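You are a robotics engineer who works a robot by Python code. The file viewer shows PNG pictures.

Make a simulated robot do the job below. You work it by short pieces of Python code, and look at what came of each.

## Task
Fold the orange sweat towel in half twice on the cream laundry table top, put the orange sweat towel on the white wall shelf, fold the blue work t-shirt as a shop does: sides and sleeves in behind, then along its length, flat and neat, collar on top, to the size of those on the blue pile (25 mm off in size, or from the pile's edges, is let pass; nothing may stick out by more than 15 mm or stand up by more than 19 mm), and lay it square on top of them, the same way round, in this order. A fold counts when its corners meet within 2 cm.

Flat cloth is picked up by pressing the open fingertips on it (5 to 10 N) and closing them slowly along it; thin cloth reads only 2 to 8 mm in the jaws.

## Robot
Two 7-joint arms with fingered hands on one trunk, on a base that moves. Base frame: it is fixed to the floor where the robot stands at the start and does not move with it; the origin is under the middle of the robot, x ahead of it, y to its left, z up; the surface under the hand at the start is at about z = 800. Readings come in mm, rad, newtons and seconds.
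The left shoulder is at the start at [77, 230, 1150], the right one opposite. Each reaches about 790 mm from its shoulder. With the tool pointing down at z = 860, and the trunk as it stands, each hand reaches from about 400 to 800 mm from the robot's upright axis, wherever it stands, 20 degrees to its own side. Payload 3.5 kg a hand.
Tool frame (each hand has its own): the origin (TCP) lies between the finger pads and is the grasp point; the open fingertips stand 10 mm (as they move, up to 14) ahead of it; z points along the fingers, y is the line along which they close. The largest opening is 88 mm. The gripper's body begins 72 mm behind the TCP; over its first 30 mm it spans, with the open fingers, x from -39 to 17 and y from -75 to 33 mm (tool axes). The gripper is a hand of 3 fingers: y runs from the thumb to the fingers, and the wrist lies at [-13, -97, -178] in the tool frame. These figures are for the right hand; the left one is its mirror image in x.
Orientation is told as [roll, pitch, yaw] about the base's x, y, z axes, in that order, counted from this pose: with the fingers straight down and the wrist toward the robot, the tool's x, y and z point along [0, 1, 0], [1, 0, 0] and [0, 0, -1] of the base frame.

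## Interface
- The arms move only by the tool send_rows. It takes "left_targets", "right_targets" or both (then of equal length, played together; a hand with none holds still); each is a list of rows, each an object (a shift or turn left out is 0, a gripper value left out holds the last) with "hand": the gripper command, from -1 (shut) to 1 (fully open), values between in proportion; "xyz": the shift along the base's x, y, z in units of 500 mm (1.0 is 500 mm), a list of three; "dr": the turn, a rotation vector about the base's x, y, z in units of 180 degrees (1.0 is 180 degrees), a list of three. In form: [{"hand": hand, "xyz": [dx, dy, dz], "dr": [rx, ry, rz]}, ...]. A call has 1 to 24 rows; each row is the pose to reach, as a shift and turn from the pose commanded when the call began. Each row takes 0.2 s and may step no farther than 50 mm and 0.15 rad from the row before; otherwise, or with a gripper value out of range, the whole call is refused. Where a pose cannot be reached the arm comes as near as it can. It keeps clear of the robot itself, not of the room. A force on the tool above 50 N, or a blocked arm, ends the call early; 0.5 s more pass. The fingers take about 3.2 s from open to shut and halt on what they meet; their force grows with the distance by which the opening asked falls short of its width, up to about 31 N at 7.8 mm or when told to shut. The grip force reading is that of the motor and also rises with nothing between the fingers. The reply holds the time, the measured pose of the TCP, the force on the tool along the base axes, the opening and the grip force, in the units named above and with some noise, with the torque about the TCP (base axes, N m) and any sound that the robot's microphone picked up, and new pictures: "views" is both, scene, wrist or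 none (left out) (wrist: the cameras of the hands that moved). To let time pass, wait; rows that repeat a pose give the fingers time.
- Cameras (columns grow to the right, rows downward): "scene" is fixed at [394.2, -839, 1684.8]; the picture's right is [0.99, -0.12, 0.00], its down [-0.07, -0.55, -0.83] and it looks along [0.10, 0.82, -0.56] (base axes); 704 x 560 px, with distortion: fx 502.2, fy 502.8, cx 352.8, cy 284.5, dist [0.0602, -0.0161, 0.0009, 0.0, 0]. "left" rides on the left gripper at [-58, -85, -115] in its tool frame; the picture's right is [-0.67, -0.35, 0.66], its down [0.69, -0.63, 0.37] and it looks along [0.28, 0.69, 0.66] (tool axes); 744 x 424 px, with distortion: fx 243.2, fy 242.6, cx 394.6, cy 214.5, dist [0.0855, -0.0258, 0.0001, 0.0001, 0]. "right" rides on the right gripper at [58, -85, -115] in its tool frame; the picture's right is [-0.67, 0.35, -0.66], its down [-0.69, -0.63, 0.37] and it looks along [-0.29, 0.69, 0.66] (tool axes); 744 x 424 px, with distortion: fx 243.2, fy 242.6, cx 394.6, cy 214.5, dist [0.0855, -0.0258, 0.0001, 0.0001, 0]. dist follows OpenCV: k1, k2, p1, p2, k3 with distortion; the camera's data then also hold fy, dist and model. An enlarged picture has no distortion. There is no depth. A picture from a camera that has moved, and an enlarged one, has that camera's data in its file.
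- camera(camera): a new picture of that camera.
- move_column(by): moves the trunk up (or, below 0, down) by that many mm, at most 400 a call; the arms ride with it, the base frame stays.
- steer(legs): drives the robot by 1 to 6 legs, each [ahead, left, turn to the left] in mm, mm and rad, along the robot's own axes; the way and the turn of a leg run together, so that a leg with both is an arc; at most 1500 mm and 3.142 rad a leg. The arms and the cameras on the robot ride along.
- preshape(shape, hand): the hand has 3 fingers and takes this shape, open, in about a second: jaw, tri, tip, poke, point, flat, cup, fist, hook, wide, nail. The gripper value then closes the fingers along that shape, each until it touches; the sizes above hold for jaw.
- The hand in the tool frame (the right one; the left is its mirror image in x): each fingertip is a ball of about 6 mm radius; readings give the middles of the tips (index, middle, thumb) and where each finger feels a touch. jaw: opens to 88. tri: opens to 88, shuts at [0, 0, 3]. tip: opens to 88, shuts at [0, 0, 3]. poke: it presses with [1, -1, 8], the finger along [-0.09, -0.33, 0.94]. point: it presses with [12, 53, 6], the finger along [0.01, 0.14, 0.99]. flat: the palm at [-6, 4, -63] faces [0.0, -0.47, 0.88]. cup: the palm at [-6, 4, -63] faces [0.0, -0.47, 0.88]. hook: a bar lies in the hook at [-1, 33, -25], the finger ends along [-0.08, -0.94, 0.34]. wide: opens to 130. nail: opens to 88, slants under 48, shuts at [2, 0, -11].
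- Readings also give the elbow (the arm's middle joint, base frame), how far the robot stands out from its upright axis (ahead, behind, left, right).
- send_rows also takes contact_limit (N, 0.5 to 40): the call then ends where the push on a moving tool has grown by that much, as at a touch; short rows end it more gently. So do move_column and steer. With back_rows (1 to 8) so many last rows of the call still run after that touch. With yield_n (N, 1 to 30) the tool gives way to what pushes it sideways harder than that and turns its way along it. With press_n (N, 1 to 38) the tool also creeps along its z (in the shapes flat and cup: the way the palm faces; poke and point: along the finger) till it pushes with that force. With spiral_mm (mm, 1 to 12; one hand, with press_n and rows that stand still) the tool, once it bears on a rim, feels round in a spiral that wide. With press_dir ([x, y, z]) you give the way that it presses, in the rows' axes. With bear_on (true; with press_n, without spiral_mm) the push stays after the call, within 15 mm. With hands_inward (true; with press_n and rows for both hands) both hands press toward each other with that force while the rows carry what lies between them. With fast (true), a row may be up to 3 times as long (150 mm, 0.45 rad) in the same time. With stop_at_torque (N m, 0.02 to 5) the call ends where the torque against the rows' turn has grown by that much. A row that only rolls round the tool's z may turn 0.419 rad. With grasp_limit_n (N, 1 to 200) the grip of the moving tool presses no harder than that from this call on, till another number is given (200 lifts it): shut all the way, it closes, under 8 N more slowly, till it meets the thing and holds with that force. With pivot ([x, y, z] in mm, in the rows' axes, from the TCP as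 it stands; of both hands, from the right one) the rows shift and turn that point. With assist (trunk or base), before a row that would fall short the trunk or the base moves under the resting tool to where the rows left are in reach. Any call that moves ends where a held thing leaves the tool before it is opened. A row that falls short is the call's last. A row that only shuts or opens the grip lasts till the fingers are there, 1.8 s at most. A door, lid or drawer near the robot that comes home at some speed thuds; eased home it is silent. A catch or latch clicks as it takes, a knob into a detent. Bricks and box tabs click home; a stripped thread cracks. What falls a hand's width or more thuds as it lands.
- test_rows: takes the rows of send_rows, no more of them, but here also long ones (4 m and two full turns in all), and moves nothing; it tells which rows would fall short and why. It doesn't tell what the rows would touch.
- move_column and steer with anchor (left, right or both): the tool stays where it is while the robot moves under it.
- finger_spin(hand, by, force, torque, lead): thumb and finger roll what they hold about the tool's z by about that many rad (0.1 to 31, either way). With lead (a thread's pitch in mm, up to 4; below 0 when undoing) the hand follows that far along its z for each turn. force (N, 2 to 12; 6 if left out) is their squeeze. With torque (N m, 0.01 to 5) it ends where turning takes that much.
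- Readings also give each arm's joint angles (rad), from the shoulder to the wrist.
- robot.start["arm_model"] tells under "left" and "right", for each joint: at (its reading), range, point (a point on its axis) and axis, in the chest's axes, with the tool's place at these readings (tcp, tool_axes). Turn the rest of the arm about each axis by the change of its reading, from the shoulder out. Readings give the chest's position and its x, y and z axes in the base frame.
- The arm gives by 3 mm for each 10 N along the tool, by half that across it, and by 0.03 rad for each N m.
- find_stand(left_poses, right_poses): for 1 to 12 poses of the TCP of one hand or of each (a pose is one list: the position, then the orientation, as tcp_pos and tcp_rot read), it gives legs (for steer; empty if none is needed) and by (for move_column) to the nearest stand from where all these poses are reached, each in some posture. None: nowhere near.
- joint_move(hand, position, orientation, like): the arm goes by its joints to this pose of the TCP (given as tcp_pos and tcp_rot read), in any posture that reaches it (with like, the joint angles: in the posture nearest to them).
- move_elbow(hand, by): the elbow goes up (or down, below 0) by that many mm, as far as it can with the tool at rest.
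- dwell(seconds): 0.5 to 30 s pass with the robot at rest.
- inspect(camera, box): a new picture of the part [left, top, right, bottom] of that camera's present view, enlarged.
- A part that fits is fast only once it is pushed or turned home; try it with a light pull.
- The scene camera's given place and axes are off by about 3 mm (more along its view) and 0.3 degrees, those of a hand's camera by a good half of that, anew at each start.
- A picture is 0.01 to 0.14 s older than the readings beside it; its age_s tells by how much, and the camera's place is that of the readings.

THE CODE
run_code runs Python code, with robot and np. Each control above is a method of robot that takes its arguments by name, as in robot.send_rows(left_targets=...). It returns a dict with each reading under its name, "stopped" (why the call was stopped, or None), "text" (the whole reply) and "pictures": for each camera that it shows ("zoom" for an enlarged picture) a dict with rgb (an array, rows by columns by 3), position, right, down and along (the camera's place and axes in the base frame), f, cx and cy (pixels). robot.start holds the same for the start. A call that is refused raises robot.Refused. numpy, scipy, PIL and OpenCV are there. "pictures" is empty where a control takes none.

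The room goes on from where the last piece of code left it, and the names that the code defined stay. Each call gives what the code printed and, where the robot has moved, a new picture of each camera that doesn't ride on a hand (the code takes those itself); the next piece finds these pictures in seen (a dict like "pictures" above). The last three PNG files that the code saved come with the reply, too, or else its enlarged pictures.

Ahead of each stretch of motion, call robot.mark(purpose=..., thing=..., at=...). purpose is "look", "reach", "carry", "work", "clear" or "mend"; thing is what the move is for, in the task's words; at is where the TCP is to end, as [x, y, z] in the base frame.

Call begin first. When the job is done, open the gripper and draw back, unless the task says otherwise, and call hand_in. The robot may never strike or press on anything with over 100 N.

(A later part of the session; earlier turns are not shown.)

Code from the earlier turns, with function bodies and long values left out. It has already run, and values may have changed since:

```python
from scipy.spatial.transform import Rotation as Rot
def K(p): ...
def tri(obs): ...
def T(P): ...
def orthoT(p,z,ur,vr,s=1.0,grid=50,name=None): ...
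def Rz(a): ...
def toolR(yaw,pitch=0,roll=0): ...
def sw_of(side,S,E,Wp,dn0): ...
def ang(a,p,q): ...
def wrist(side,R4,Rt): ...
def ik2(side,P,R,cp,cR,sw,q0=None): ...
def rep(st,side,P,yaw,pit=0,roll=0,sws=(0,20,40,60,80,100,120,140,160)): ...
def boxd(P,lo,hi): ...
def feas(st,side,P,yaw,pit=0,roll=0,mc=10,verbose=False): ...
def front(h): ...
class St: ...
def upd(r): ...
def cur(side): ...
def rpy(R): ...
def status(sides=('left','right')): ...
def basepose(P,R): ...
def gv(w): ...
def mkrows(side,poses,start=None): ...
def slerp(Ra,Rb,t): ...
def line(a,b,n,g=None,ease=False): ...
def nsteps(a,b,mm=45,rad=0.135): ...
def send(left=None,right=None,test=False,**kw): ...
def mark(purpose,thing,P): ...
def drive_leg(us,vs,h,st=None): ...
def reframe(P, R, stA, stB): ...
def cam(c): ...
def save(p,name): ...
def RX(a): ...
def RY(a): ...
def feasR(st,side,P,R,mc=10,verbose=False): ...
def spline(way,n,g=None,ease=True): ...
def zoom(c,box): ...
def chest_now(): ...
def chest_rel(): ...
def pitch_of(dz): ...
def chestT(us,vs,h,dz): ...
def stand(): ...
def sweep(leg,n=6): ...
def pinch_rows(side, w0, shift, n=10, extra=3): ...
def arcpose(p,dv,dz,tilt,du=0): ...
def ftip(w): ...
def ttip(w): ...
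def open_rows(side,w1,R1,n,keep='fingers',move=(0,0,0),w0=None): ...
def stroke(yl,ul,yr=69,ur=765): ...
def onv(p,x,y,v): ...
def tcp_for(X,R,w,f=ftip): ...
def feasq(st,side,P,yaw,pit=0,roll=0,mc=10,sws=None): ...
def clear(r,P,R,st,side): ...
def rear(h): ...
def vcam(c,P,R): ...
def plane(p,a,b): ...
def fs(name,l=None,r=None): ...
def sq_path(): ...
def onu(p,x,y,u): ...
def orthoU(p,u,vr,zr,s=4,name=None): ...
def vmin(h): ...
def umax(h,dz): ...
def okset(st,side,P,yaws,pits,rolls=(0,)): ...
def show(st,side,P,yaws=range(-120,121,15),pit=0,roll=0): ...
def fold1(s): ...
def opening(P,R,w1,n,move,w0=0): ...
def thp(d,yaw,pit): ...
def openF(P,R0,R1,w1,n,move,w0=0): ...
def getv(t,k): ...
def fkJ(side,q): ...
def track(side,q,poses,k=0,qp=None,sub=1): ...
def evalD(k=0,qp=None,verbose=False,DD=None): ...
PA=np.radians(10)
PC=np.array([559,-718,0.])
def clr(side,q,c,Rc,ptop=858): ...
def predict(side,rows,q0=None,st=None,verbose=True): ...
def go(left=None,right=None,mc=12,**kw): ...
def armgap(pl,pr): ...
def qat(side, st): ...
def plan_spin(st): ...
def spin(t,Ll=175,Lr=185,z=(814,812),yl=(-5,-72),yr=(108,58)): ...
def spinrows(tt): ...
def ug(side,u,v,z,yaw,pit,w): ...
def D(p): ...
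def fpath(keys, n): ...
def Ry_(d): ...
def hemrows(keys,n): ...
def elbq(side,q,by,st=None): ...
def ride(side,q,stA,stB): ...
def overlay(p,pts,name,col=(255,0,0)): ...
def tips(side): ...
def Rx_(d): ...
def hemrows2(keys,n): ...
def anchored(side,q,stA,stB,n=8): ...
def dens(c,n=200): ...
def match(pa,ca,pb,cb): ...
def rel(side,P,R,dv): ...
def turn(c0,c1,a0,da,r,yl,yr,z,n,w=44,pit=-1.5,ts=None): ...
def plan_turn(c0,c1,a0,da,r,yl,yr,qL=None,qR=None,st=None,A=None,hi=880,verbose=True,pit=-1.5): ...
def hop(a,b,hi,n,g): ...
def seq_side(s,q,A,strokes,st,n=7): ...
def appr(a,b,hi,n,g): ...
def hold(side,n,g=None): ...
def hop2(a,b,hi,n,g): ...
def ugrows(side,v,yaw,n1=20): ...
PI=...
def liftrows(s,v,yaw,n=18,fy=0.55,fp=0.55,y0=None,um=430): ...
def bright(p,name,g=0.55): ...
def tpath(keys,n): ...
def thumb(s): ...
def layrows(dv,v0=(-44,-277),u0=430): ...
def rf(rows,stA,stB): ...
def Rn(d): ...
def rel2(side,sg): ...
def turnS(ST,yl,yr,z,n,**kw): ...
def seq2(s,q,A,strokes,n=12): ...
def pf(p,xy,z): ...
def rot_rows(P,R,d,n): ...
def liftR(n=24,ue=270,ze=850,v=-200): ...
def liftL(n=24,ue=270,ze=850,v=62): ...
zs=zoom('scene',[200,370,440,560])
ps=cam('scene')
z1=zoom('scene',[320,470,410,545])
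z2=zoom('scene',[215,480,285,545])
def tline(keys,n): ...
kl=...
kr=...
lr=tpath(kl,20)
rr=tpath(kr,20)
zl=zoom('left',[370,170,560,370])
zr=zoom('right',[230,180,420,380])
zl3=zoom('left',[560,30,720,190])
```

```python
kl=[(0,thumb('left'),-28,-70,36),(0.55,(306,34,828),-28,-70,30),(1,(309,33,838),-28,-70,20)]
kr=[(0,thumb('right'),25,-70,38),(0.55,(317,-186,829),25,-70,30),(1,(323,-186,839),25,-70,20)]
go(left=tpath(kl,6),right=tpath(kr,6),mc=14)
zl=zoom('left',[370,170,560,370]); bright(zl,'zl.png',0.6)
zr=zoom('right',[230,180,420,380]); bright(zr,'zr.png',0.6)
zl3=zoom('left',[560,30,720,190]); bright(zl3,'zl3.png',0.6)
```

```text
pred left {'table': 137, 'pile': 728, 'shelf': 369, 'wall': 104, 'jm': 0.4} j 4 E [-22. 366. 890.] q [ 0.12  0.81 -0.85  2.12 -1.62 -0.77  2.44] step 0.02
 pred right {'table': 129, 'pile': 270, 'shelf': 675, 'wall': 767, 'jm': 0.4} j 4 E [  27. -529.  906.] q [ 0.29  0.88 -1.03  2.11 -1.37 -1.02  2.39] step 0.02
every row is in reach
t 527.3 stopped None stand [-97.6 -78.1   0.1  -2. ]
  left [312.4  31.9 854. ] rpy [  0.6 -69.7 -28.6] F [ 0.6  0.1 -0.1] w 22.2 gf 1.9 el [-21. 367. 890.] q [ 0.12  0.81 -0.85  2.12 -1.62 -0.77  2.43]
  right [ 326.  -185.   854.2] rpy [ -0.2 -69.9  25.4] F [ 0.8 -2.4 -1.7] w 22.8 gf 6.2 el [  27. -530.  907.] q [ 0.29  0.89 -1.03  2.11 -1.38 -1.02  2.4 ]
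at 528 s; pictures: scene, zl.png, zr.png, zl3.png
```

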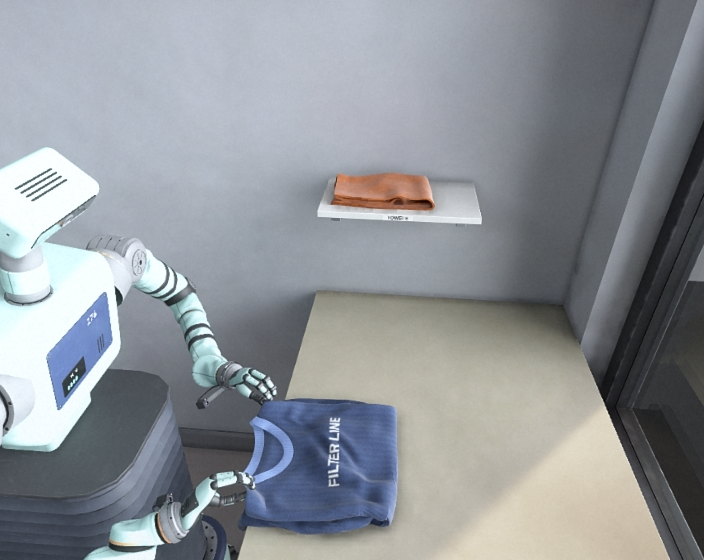

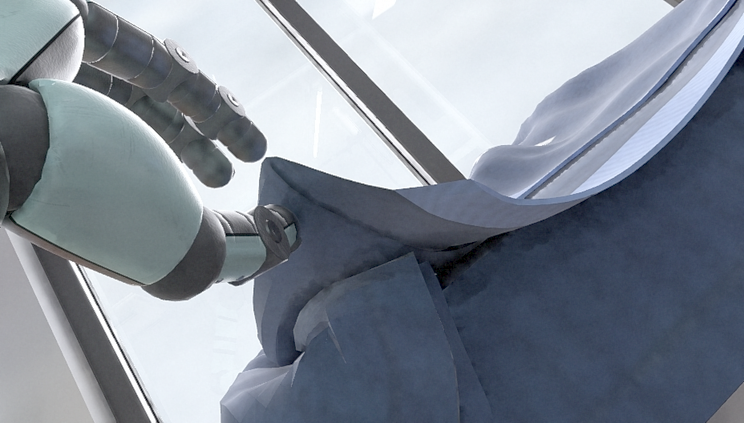

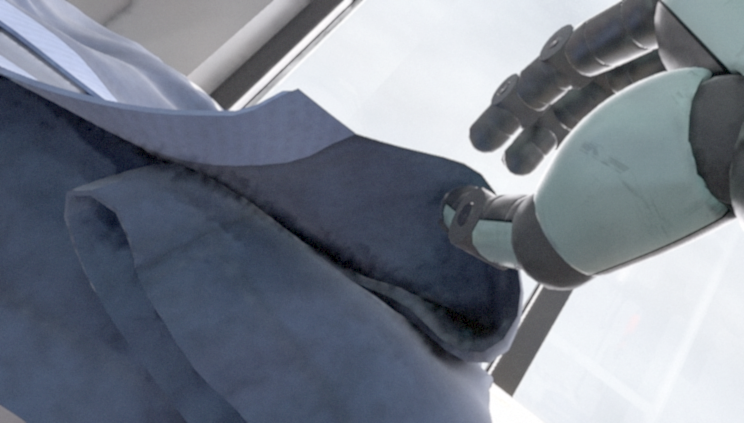

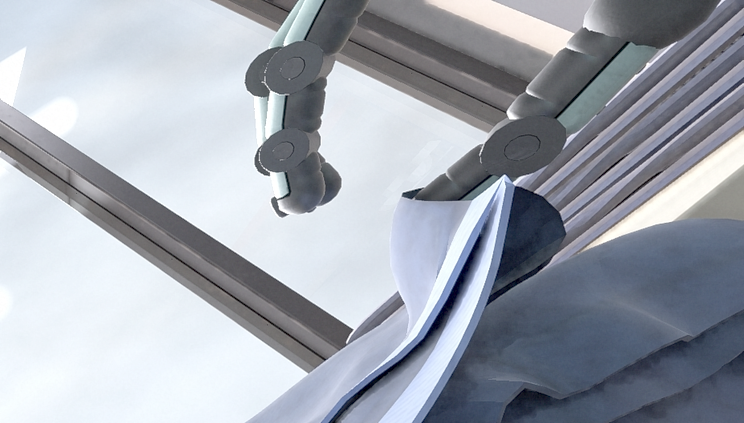

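```python
tl,tr=thumb('left'),thumb('right')
kl=[(0,tl,-28,-70,22),(0.5,tl+np.array([3,0,-2]),-22,-42,22),(1,tl+np.array([4,0,-3]),-20,-38,3)]
kr=[(0,tr,25,-70,22),(0.5,tr+np.array([3,0,-2]),20,-40,22),(1,tr+np.array([4,0,-3]),18,-36,3)]
lr=tpath(kl,12); rr=tpath(kr,12)
lr+=[(lr[-1][0],lr[-1][1],-1)]*2; rr+=[(rr[-1][0],rr[-1][1],-1)]*2
go(left=lr,right=rr,mc=14,grasp_limit_n=12)
zl=zoom('left',[350,170,540,370]); bright(zl,'zl.png',0.6)
zr=zoom('right',[250,170,440,370]); bright(zr,'zr.png',0.6)
zs=zoom('scene',[200,370,440,560]); save(zs,'zs.png')
```

```text
pred left {'table': 142, 'pile': 701, 'shelf': 328, 'wall': 104, 'jm': 0.11} j 4 E [ 14. 361. 891.] q [ 0.24  0.8  -0.8   2.4  -0.2  -1.07  1.38] step 0.35
 pred right {'table': 133, 'pile': 241, 'shelf': 608, 'wall': 742, 'jm': 0.12} j 4 E [  63. -525.  915.] q [ 0.41  0.88 -0.93  2.39 -0.12 -1.25  1.58] step 0.26
every row is in reach
t 532.4 stopped None stand [-97.6 -78.1   0.1  -2. ]
  left [317.5  31.8 840.5] rpy [ -0.2 -38.  -20. ] F [0.2 0.4 1.7] w 6.0 gf 12.0 el [ 18. 363. 893.] q [ 0.25  0.81 -0.82  2.4  -0.2  -1.08  1.4 ]
  right [ 331.6 -185.3  840.3] rpy [  0.2 -36.5  17.8] F [-0.3 -1.6 -1.3] w 0.0 gf 12.0 el [  67. -525.  917.] q [ 0.42  0.89 -0.95  2.39 -0.14 -1.25  1.62]
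at 532 s; pictures: scene, zl.png, zr.png, zs.png
```

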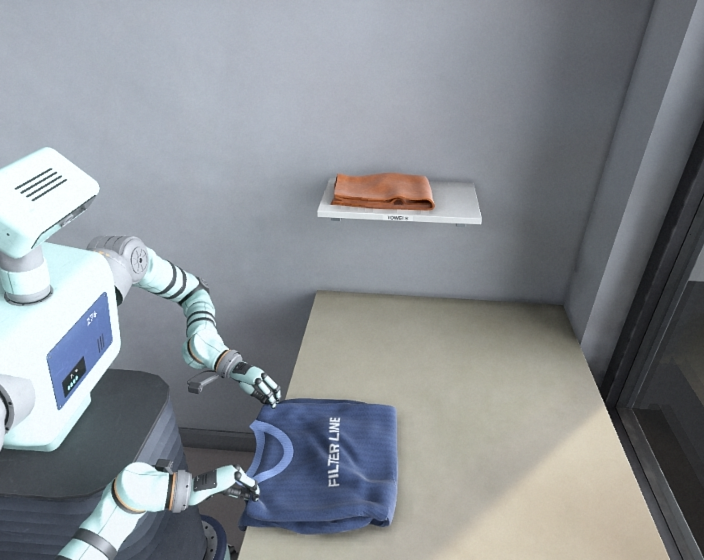

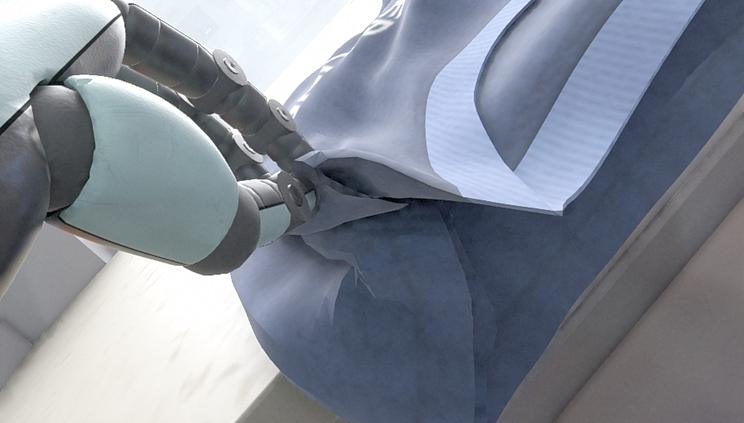

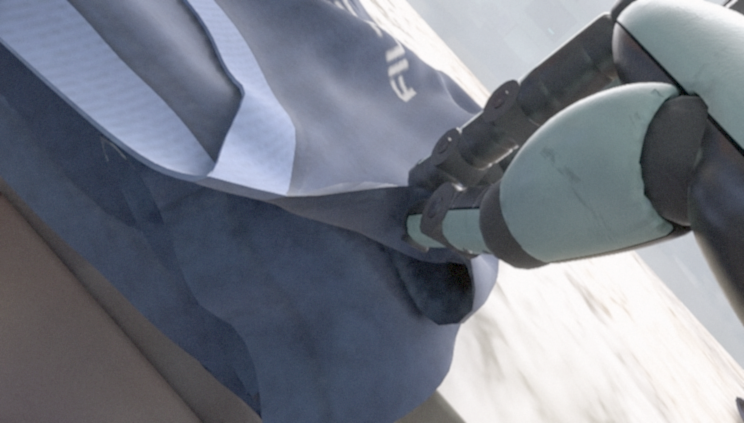

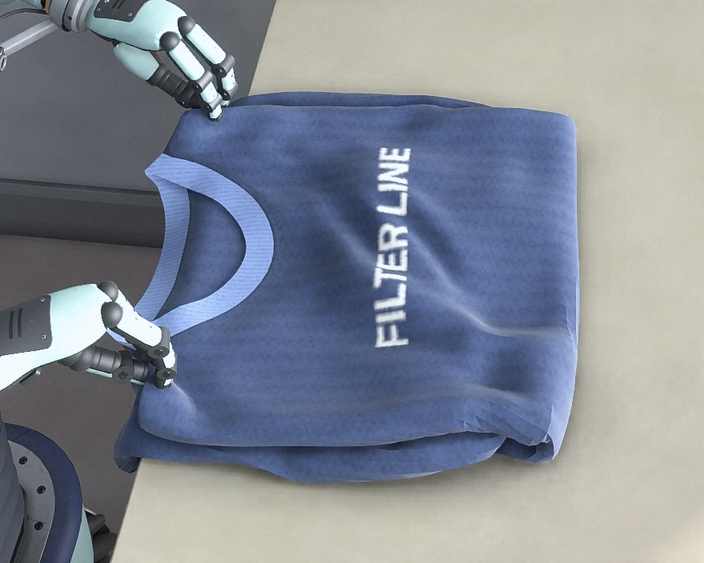

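```python
a=cur('left'); b=cur('right')
lr=spline([a,(np.array([310,34,862.]),toolR(-24,-58)),(np.array([281,36,858.]),toolR(-27,-72))],10,-1)
rr=spline([b,(np.array([316,-187,864.]),toolR(22,-57)),(np.array([277,-188,858.]),toolR(25,-72))],10,-1)
mark('work','blue work t-shirt',lr[-1][0])
go(left=lr,right=rr,mc=14)
zl=zoom('left',[350,130,744,424]); bright(zl,'zl.png',0.6)
zr=zoom('right',[30,110,440,424]); bright(zr,'zr.png',0.6)
zs=zoom('scene',[200,370,440,560]); save(zs,'zs.png')
```

```text
pred left {'table': 156, 'pile': 705, 'shelf': 333, 'wall': 102, 'jm': 0.12} j 4 E [-66. 358. 886.] q [-0.03  0.77 -0.79  2.16 -1.81 -0.76  2.5 ] step 0.26
 pred right {'table': 149, 'pile': 244, 'shelf': 614, 'wall': 745, 'jm': 0.12} j 4 E [ -12. -535.  906.] q [ 0.15  0.9  -1.04  2.19 -1.51 -1.07  2.41] step 0.18
every row is in reach
t 534.8 stopped None stand [-97.6 -78.1   0.1  -2. ]
  left [281.1  35.6 858. ] rpy [ -0.2 -72.2 -26.4] F [ 1.3 -0.5  0.1] w 5.7 gf 11.4 el [-58. 361. 887.] q [-0.    0.78 -0.82  2.16 -1.76 -0.8   2.49]
  right [ 276.5 -187.2  858.6] rpy [  0.9 -71.6  24.1] F [ 1.1 -2.3  0.2] w 0.0 gf 11.8 el [  -9. -536.  907.] q [ 0.16  0.9  -1.05  2.19 -1.49 -1.08  2.41]
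at 535 s; pictures: scene, zl.png, zr.png, zs.png
```

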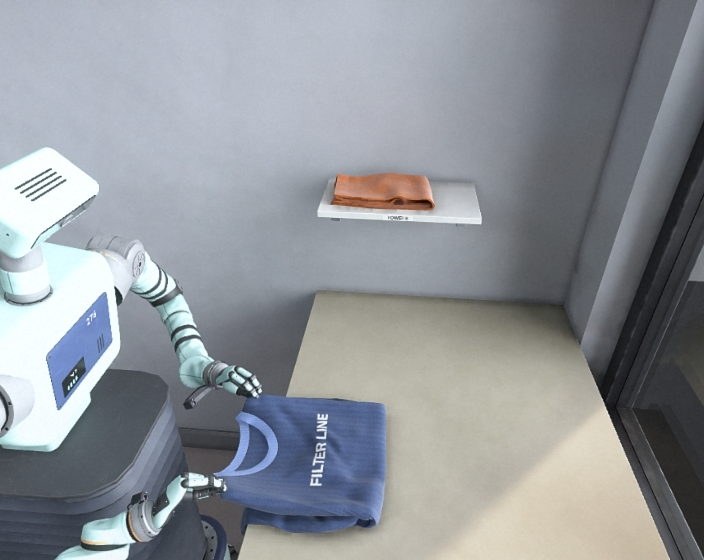

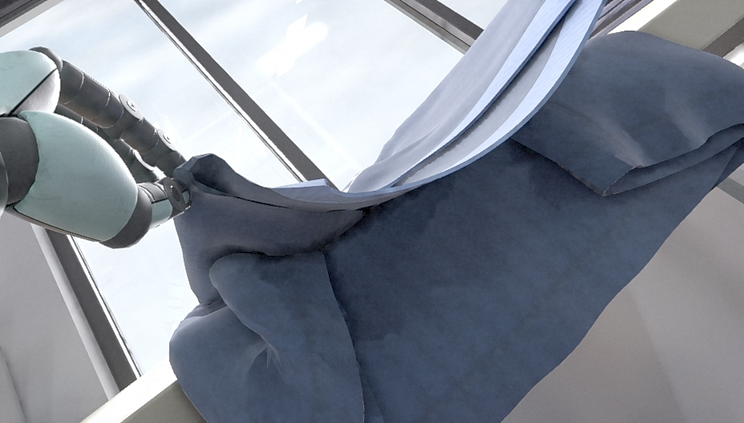

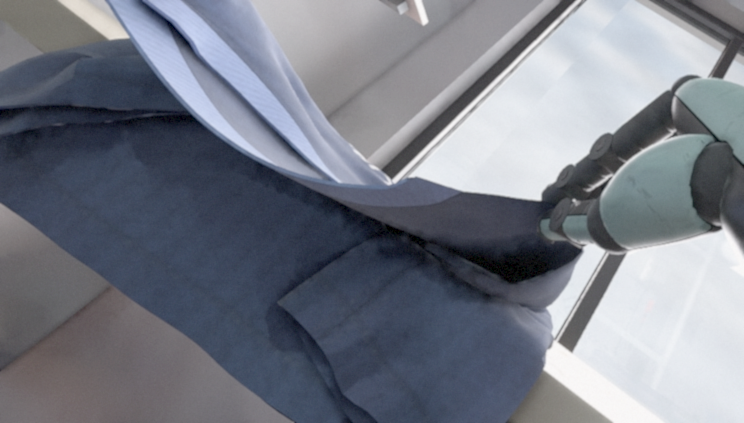

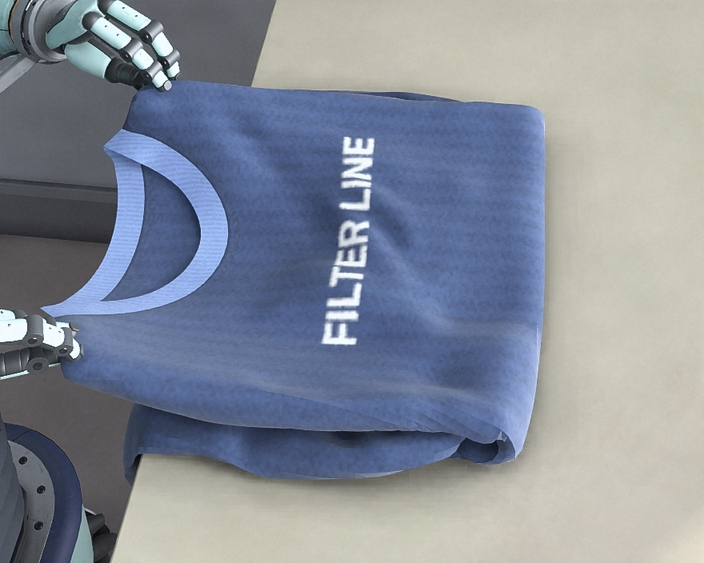

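```python
pl_=cam('left'); pr_=cam('right'); bright(pl_,'l.png',0.7); bright(pr_,'r.png',0.7)
ps=cam('scene'); orthoT(ps,822,(220,640),(-270,120),1.6,name='o.png')
```

```text
at 536 s; pictures: l.png, r.png, o.png
```

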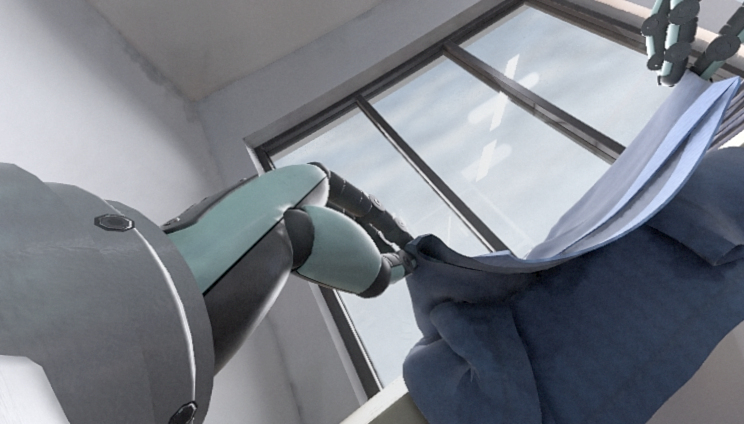

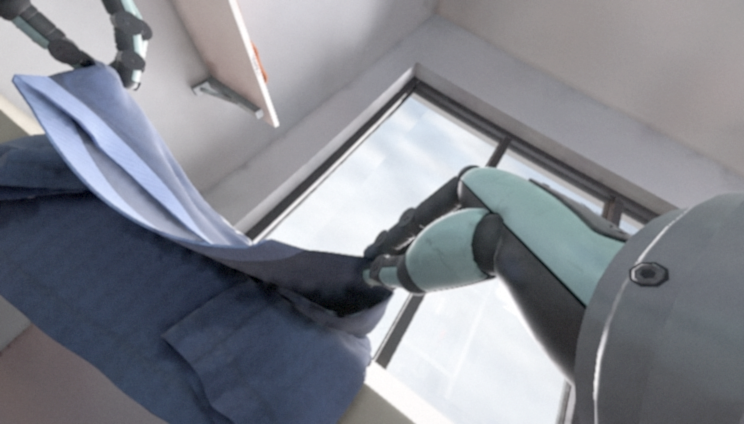

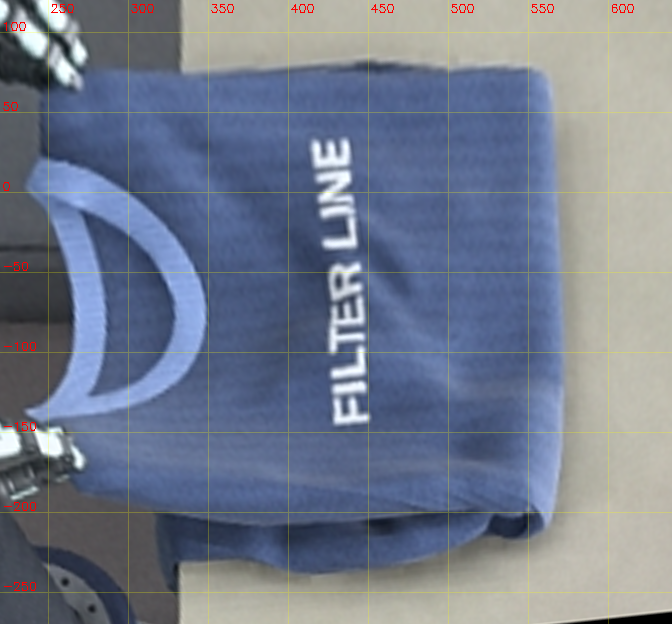

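```python
for xy in[(0,293),(60,345),(130,395),(160,422)]: print('R cam',xy,[np.round(onu(pr_,*xy,u)) for u in(305,315)])
for xy in[(743,322),(700,372),(655,422)]: print('L cam',xy,[np.round(onu(pl_,*xy,u)) for u in(305,315)])
X,e_=tri([(pr_,163,331),(pl_,715,266)]); print('R flap corner',np.round(T(X)),e_)
X,e_=tri([(pr_,12,76),(pl_,510,250)]); print('L collar tip',np.round(T(X)),e_)
z2=zoom('scene',[215,480,285,545]); save(z2,'z2.png')
for xy in[(280,520),(255,440)]: print(np.round(onv(z2,*xy,-215)))
```

```text
R cam (0, 293) [array([305., -29., 733.]), array([315., -20., 729.])]
R cam (60, 345) [array([305., -75., 735.]), array([315., -69., 730.])]
R cam (130, 395) [array([ 305., -121.,  737.]), array([ 315., -117.,  733.])]
R cam (160, 422) [array([ 305., -141.,  737.]), array([ 315., -138.,  733.])]
L cam (743, 322) [array([305., -90., 738.]), array([315., -98., 734.])]
L cam (700, 372) [array([305., -53., 735.]), array([315., -59., 731.])]
L cam (655, 422) [array([305., -18., 733.]), array([315., -22., 728.])]
R flap corner [ 306. -108.  762.] [0.7, 0.7]
L collar tip [238.   1. 821.] [2.3, 2.3]
[ 306. -215.  737.]
[ 304. -215.  768.]
at 536 s; pictures: z2.png
```

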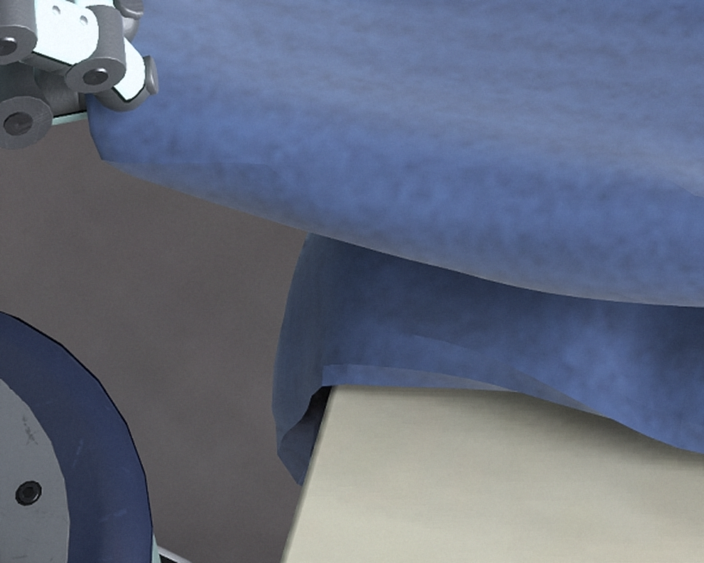

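```python
def mixpath(keys,n):
    # keys: (t, TCP, yaw, pitch, w)
    cs=PI([k[0] for k in keys],np.array([np.r_[k[1],k[2],k[3],k[4]] for k in keys],float)); out=[]
    for i in range(1,n+1):
        x=cs(i/n); out.append((x[:3].copy(),toolR(x[3],x[4]),gv(x[5]) if x[5]>0.01 else -1))
    return out
def kT(t,X,y,p,w): return (t,tcp_for(X,toolR(y,p),w,ttip),y,p,w)
def kF(t,X,y,p,w): return (t,tcp_for(X,toolR(y,p),w,ftip),y,p,w)
kl=[(0,cur('left')[0],-26.4,-72,0),(0.2,np.array([277,37,822.]),-27,-76,0),kT(0.42,(270,40,808),-27,-72,24),kT(0.62,(250,56,800),-26,-56,50),kF(0.85,(328,30,842),-24,-34,80),kF(1,(342,26,826),-24,-30,86)]
kr=[(0,cur('right')[0],24,-72,0),(0.2,np.array([272,-188,822.]),22,-76,0),kT(0.42,(266,-191,808),18,-72,24),kT(0.62,(244,-200,800),14,-56,50),kF(0.85,(328,-184,842),8,-34,80),kF(1,(342,-182,826),8,-30,86)]
lr=mixpath(kl,22); rr=mixpath(kr,22)
for rows in(lr,rr): print([tuple(np.round((r[0]+r[1]@ttip((r[2]+1)*44))[[0,2]]).astype(int).tolist()) for r in rows[::2]],[tuple(np.round((r[0]+r[1]@ftip((r[2]+1)*44))[[0,2]]).astype(int).tolist()) for r in rows[1::2]])
predict('left',lr); predict('right',rr); send(left=lr,right=rr,test=True)
```

```text
[(280, 839), (279, 820), (277, 815), (274, 813), (271, 809), (263, 804), (252, 801), (249, 798), (253, 794), (258, 790), (262, 783)] [(283, 840), (281, 828), (280, 830), (281, 838), (281, 845), (280, 849), (284, 852), (301, 850), (323, 844), (335, 837), (342, 826)]
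[(275, 840), (273, 820), (272, 815), (270, 813), (266, 809), (259, 804), (247, 801), (242, 798), (247, 794), (252, 790), (255, 783)] [(278, 841), (276, 828), (276, 830), (277, 838), (278, 845), (276, 849), (280, 852), (300, 850), (323, 844), (335, 837), (342, 826)]
 pred left {'table': 151, 'pile': 718, 'shelf': 327, 'wall': 87, 'jm': 0.09} j 4 E [ 10. 378. 906.] q [ 0.23  0.88 -0.8   2.38 -0.05 -1.01  1.3 ] step 0.33
 pred right {'table': 169, 'pile': 309, 'shelf': 601, 'wall': 713, 'jm': 0.09} j 4 E [ -14. -469.  853.] q [ 0.15  0.6  -0.82  2.37 -0.18 -1.37  1.4 ] step 0.2
every row is in reach
at 536 s; pictures: scene
```

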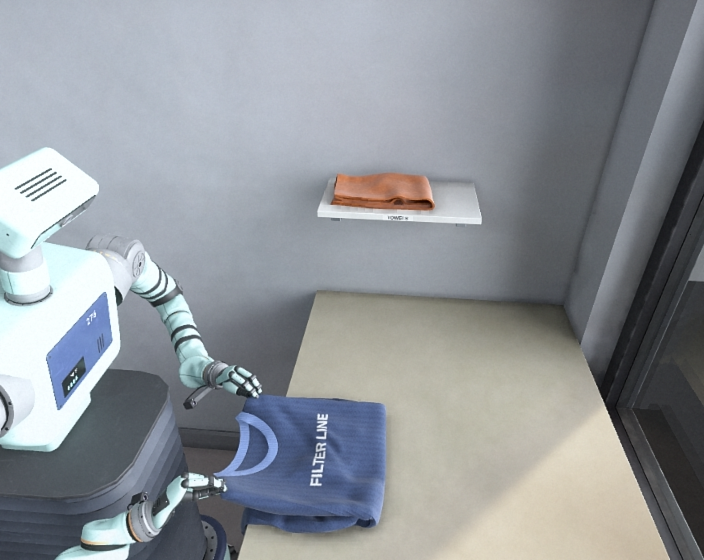

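```python
mark('mend','blue work t-shirt',lr[-1][0])
go(left=lr,right=rr,mc=14)
zs=zoom('scene',[200,370,440,560]); save(zs,'zs.png')
pl_=cam('left'); pr_=cam('right'); bright(pl_,'l.png',0.7); bright(pr_,'r.png',0.7)
```

```text
pred left {'table': 151, 'pile': 718, 'shelf': 327, 'wall': 87, 'jm': 0.09} j 4 E [ 10. 378. 906.] q [ 0.23  0.88 -0.8   2.38 -0.05 -1.01  1.3 ] step 0.33
 pred right {'table': 169, 'pile': 309, 'shelf': 601, 'wall': 713, 'jm': 0.09} j 4 E [ -14. -469.  853.] q [ 0.15  0.6  -0.82  2.37 -0.18 -1.37  1.4 ] step 0.2
every row is in reach
t 540.7 stopped None stand [-97.6 -78.1   0.1  -2. ]
  left [302.   44.8 803.9] rpy [ -0.1 -30.  -24.2] F [-1.1 -0.2  0.9] w 86.1 gf 0.1 el [ 14. 381. 909.] q [ 0.24  0.89 -0.82  2.38 -0.06 -1.    1.32]
  right [ 298.6 -188.4  803.4] rpy [ -0.2 -30.2   8.4] F [ 0.2 -1.5  0.6] w 82.8 gf 0.1 el [  -9. -473.  856.] q [ 0.16  0.62 -0.83  2.37 -0.19 -1.37  1.42]
at 541 s; pictures: scene, zs.png, l.png, r.png
```

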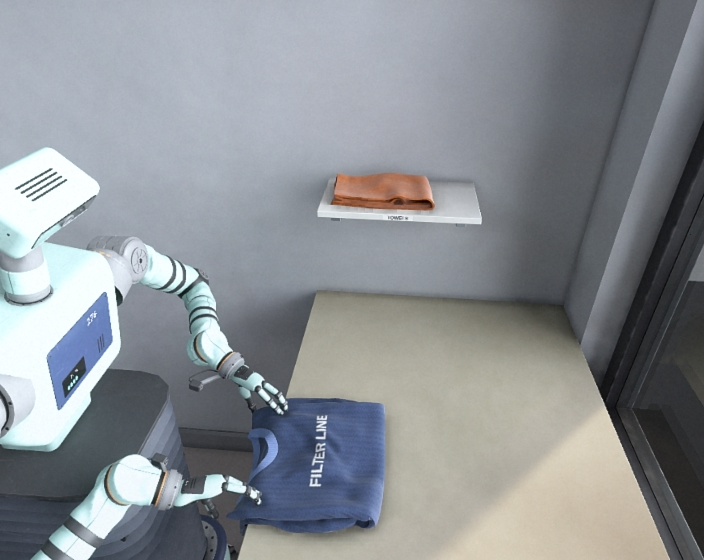

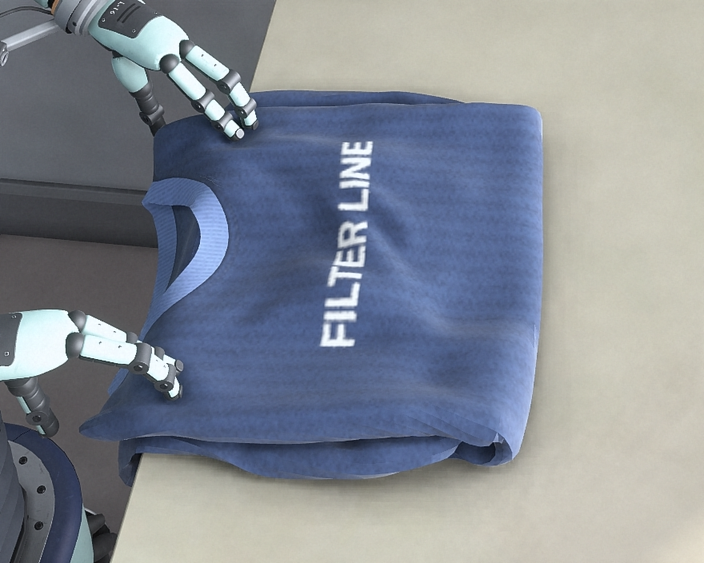

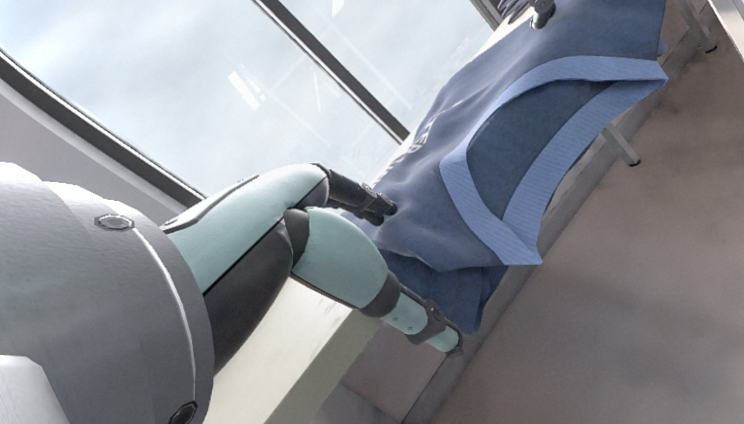

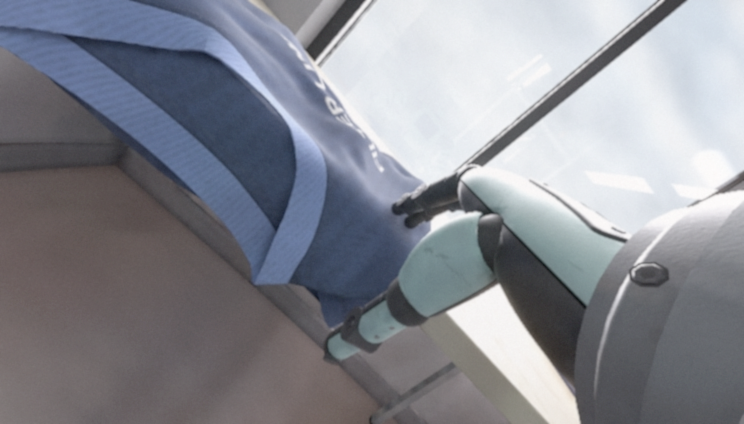

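```python
go(left=hold('left',7),right=hold('right',7),press_n=7,press_dir=[0,0,-1])
a=cur('left'); b=cur('right')
lr=hold('left',2)+line(a,(a[0]+np.array([37,0,0]),a[1]),7,None,True); rr=hold('right',2)+line(b,(b[0]+np.array([34,0,0]),b[1]),7,None,True)
mark('mend','blue work t-shirt',lr[-1][0])
go(left=lr,right=rr,mc=14,press_n=7,press_dir=[0,0,-1])
zs=zoom('scene',[200,370,440,560]); save(zs,'zs.png')
pl_=cam('left'); pr_=cam('right'); bright(pl_,'l.png',0.7); bright(pr_,'r.png',0.7)
print(np.round(thumb('left')),np.round(thumb('right')))
```

```text
pred left {'table': 150, 'pile': 719, 'shelf': 325, 'wall': 89, 'jm': 0.14} j 4 E [ 13. 381. 909.] q [ 0.24  0.89 -0.82  2.38 -0.05 -1.    1.32] step 0.01
 pred right {'table': 168, 'pile': 323, 'shelf': 602, 'wall': 713, 'jm': 0.14} j 4 E [ -10. -472.  856.] q [ 0.16  0.62 -0.83  2.37 -0.18 -1.37  1.42] step 0.0
every row is in reach
t 543.4 stopped None stand [-97.6 -78.1   0.1  -2. ]
  left [301.8  44.9 796.1] rpy [ -0.1 -30.2 -24.1] F [-0.4 -0.8  2.3] w 84.3 gf 0.0 el [ 10. 379. 906.] q [ 0.22  0.88 -0.82  2.35 -0.09 -0.97  1.32]
  right [ 298.3 -188.7  791.9] rpy [ -0.2 -30.3   8.4] F [ 0.9 -1.3  1.6] w 83.4 gf 0.0 el [ -13. -474.  856.] q [ 0.14  0.62 -0.84  2.34 -0.23 -1.33  1.44]
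 pred left {'table': 114, 'pile': 709, 'shelf': 306, 'wall': 90, 'jm': 0.16} j 4 E [ 39. 375. 909.] q [ 0.33  0.87 -0.81  2.26 -0.01 -0.94  1.31] step 0.02
 pred right {'table': 133, 'pile': 302, 'shelf': 595, 'wall': 714, 'jm': 0.17} j 4 E [  14. -470.  857.] q [ 0.23  0.62 -0.8   2.26 -0.15 -1.31  1.42] step 0.02
every row is in reach
t 545.8 stopped None stand [-97.6 -78.1   0.1  -2. ]
  left [336.4  44.3 795.4] rpy [ -0.2 -30.7 -24.2] F [-3.   2.5  6.8] w 84.6 gf 0.1 el [ 35. 373. 907.] q [ 0.31  0.86 -0.8   2.26 -0.03 -0.92  1.3 ]
  right [ 330.9 -187.9  789.7] rpy [ -0.1 -30.9   8.4] F [-3.3 -2.2  4.4] w 87.3 gf 0.1 el [  11. -469.  856.] q [ 0.22  0.61 -0.8   2.25 -0.18 -1.28  1.42]
[299.  61. 769.] [ 290. -194.  762.]
at 546 s; pictures: scene, zs.png, l.png, r.png
```

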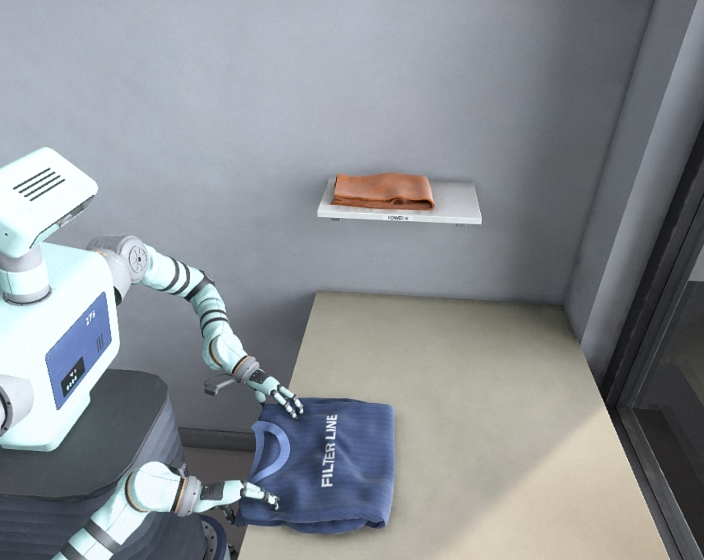

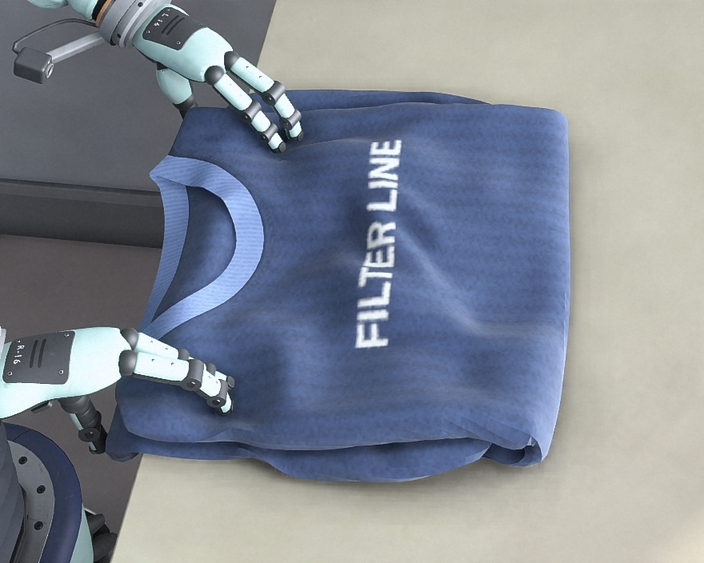

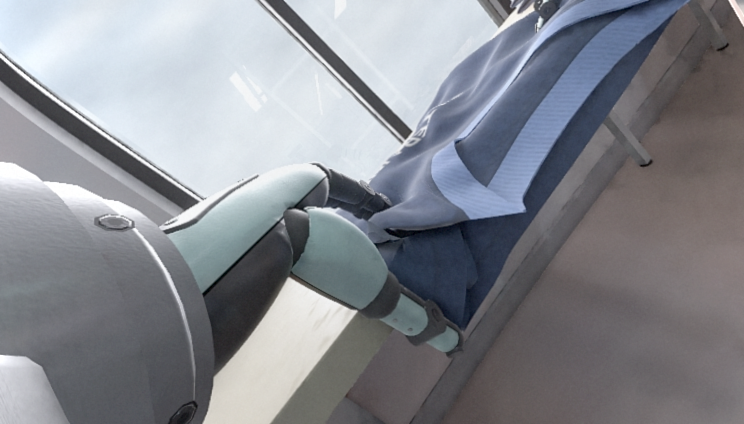

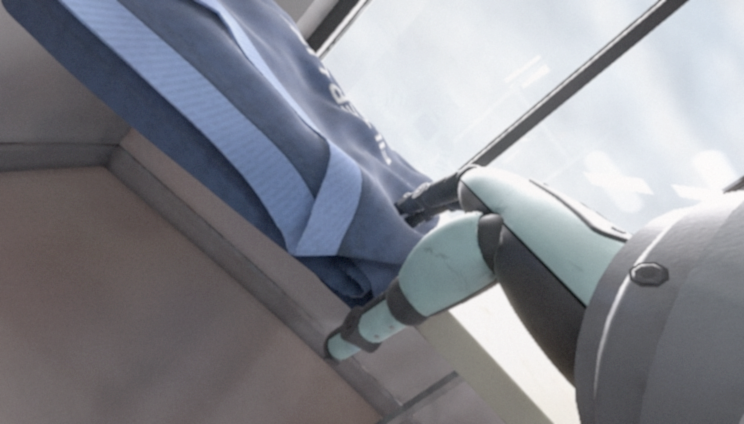

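```python
def R_of(y0,th): return Ry_(th)@toolR(y0,-64)
def tpathR(keys,n):
    # keys: (t, thumb ball, R, w)
    ts=[k[0] for k in keys]; cs=PI(ts,np.array([np.r_[k[1],k[3]] for k in keys],float))
    R0=keys[0][2]; rv=PI(ts,np.array([Rot.from_matrix(k[2]@R0.T).as_rotvec() for k in keys])); out=[]
    for i in range(1,n+1):
        x=cs(i/n); R=Rot.from_rotvec(rv(i/n)).as_matrix()@R0; out.append((tcp_for(x[:3],R,x[3],ttip),R,gv(x[3])))
    return out
YLf,YRf=-47,-2
kl=[(0,thumb('left'),cur('left')[1],85),(0.2,(284,66,768),toolR(-30,-44),86),(0.45,(288,58,749),toolR(-42,-64),86),(0.65,(317,33,749),toolR(YLf,-70),86),(0.82,(314,32,775),toolR(YLf,-70),70),(1,(308,32,798),toolR(YLf,-66),56)]
kr=[(0,thumb('right'),cur('right')[1],87),(0.2,(280,-194,764),toolR(5,-45),87),(0.45,(288,-194,749),toolR(0,-64),86),(0.65,(317,-193,749),toolR(YRf,-70),86),(0.82,(315,-193,775),toolR(YRf,-70),70),(1,(310,-193,798),toolR(YRf,-66),56)]
lr=tpathR(kl,20); rr=tpathR(kr,20)
for rows in(lr,rr): print([tuple(np.round((r[0]+r[1]@ftip((r[2]+1)*44))[[0,2]]).astype(int).tolist()) for r in rows])
a=predict('left',lr); b=predict('right',rr); send(left=lr,right=rr,test=True); print(min(c['E'][0] for c in b['cs']))
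def sweep2(y,v,x0,R0,w0,th=46,end=(340,862)):
    return tpathR([(0,x0,R0,w0),(0.35,(x0[0]+4,v,828),R_of(y,th*0.35),50),(0.7,(end[0]-14,v,end[1]-11),R_of(y,th*0.75),46),(1,(end[0],v,end[1]),R_of(y,th),44)],10)
l2=sweep2(YLf,32,(308,32,798),lr[-1][1],56); r2=sweep2(YRf,-193,(310,-193,798),rr[-1][1],56)
predict('left',l2,a['q'],stand()); predict('right',r2,b['q'],stand());
```

```text
[(368, 823), (359, 827), (352, 832), (346, 836), (341, 838), (335, 839), (329, 838), (324, 837), (321, 837), (323, 839), (330, 840), (337, 841), (341, 841), (340, 843), (337, 847), (335, 851), (333, 854), (331, 856), (329, 858), (328, 860)]
[(368, 819), (361, 824), (356, 829), (351, 834), (346, 837), (342, 838), (337, 837), (334, 837), (332, 837), (335, 839), (342, 840), (348, 841), (352, 841), (351, 843), (348, 847), (345, 851), (343, 854), (341, 856), (340, 858), (339, 860)]
 pred left {'table': 80, 'pile': 719, 'shelf': 320, 'wall': 90, 'jm': 0.25} j 4 E [-92. 251. 830.] q [-0.1   0.31 -0.22  1.96 -1.14  0.66  1.13] step 0.38
 pred right {'table': 142, 'pile': 316, 'shelf': 603, 'wall': 687, 'jm': 0.25} j 4 E [ -41. -438.  837.] q [ 0.08  0.49 -0.9   2.05 -1.26 -1.23  2.01] step 0.16
every row is in reach
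-49.72957515290237
 pred left {'table': 87, 'pile': 752, 'shelf': 164, 'wall': 49, 'jm': 0.3} j 4 E [ 138.  415. 1065.] q [ 0.97  1.29 -1.26  2.17 -0.19 -0.32  2.2 ] step 0.36
 pred right {'table': 151, 'pile': 357, 'shelf': 517, 'wall': 686, 'jm': 0.15} j 4 E [  41. -313.  817.] q [ 0.33  0.04 -0.4   2.31  0.24 -1.9   0.98] step 0.2
at 548 s; pictures: scene
```

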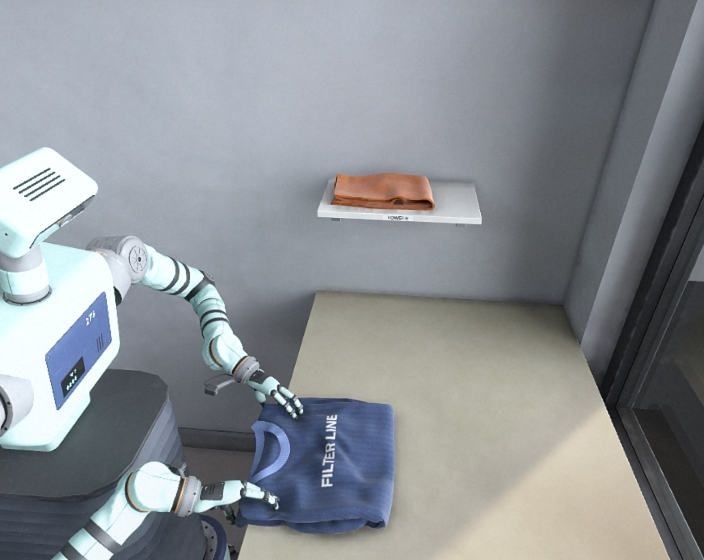

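```python
print([(h,round(umax(h,0)),round(vmin(h))) for h in(0,-10,-15,-20,-25)]); print(PC,PA)
PAX=np.radians(10); pe=np.array([np.cos(PAX),np.sin(PAX),0]); pn=np.array([-pe[1],pe[0],0])
GM=np.array([441,-738.5,0.])   # middle between the grips at the end
def pilepose(side,s,z,th,y0,half=112,tw=0):
    sg=1 if side=='left' else -1
    return (GM+pe*s+pn*sg*half+np.array([0,0,z]),Rz(PAX+np.radians(tw))@R_of(y0,th))
def layP(side,y0,th0=12):
    ks=np.array([(0,264,1178,th0),(0.15,262,1148,th0),(0.3,236,1128,th0),(0.45,205,1092,th0),(0.7,120,990,th0*0.6),(1,0,868,0)]); cs=PI(ks[:,0],ks[:,1:])
    return [pilepose(side,*cs(t),y0) for t in np.arange(0,17)/16]
def simall(side,y0,q,x0,stP,eb=0,th0=12,v=None,verbose=False):
    s0=stand(); P=np.array(x0); 
    ks=np.array([(0,x0[0],x0[2],46),(0.45,405,1010,38),(1,440,1185,th0)]); cs=PI(ks[:,0],ks[:,1:])
    rows=[(np.array([cs(t)[0],x0[1],cs(t)[1]]),R_of(y0,cs(t)[2])) for t in np.arange(1,13)/12]
    p1=predict(side,rows,q,s0,verbose); q,P,R=ride(side,elbq(side,p1['q'],eb,s0),s0,stP)
    L=layP(side,y0,th0); p2=predict(side,line((P,R),L[0],12)+L[1:],q,stP,verbose); return p1,p2
qL=a_q=predict('left',l2,a['q'],stand(),False)['q']; qR=predict('right',r2,b['q'],stand(),False)['q']
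for stP in[(umax(-10,0)-8,-180,-10,-2),(umax(-15,0)-8,-168,-15,-2),(umax(-15,0)-8,-168,-15,-50),(umax(-20,0)-8,-158,-20,-50),(200,-165,-15,-115),(230,-158,-20,-115)]:
    print(np.round(stP))
    for side,y0,q,x0 in(('left',YLf,qL,l2[-1][0]),('right',YRf,qR,r2[-1][0])):
        p1,p2=simall(side,y0,q,x0,stP)
        print('  ',side,'lift jm',round(p1['jm'],2),'shelf',int(p1['shelf']),'wall',int(p1['wall']),'| lay',{k:int(p2[k]) for k in('table','pile','shelf')},'jm',round(p2['jm'],2),min(p2['cs'],key=lambda x:x['jm'])['j'],'step',round(p2['step'],2),'q4 min',round(min(q[3] for q in p2['qs']),2))
```

```text
[(0, 135, -213), (-10, 121, -184), (-15, 116, -172), (-20, 111, -161), (-25, 108, -151)]
[ 559. -718.    0.] 0.17453292519943295
[ 113. -180.  -10.   -2.]
   left lift jm 0.29 shelf 86 wall 54 | lay {'table': 18, 'pile': 88, 'shelf': 26} jm -0.56 2 step 0.55 q4 min -0.01
   right lift jm 0.18 shelf 494 wall 686 | lay {'table': 24, 'pile': 32, 'shelf': 676} jm 0.23 4 step 0.31 q4 min 0.81
[ 108. -168.  -15.   -2.]
   left lift jm 0.29 shelf 86 wall 54 | lay {'table': 21, 'pile': 88, 'shelf': 44} jm -0.47 2 step 0.46 q4 min 0.1
   right lift jm 0.18 shelf 494 wall 686 | lay {'table': 24, 'pile': 40, 'shelf': 689} jm 0.25 4 step 0.48 q4 min 0.44
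[ 108. -168.  -15.  -50.]
   left lift jm 0.29 shelf 86 wall 54 | lay {'table': 18, 'pile': 88, 'shelf': 40} jm -0.2 2 step 0.25 q4 min 0.76
   right lift jm 0.18 shelf 494 wall 686 | lay {'table': -4, 'pile': 6, 'shelf': 689} jm 0.18 4 step 0.39 q4 min 0.62
[ 103. -158.  -20.  -50.]
   left lift jm 0.29 shelf 86 wall 54 | lay {'table': 16, 'pile': 88, 'shelf': 63} jm -0.11 2 step 0.22 q4 min 0.81
   right lift jm 0.18 shelf 494 wall 686 | lay {'table': -3, 'pile': 11, 'shelf': 703} jm -0.83 4 step 0.63 q4 min -0.8
[ 200 -165  -15 -115]
   left lift jm 0.29 shelf 86 wall 54 | lay {'table': 11, 'pile': 88, 'shelf': 47} jm -0.31 2 step 0.22 q4 min 0.92
   right lift jm 0.18 shelf 494 wall 686 | lay {'table': -68, 'pile': -68, 'shelf': 687} jm 0.08 4 step 0.25 q4 min 1.1
[ 230 -158  -20 -115]
   left lift jm 0.29 shelf 86 wall 54 | lay {'table': 11, 'pile': 88, 'shelf': 72} jm -0.32 2 step 0.2 q4 min 0.89
   right lift jm 0.18 shelf 494 wall 686 | lay {'table': -68, 'pile': -68, 'shelf': 703} jm 0.08 4 step 0.24 q4 min 1.12
at 548 s; pictures: none, as the robot has not moved
```

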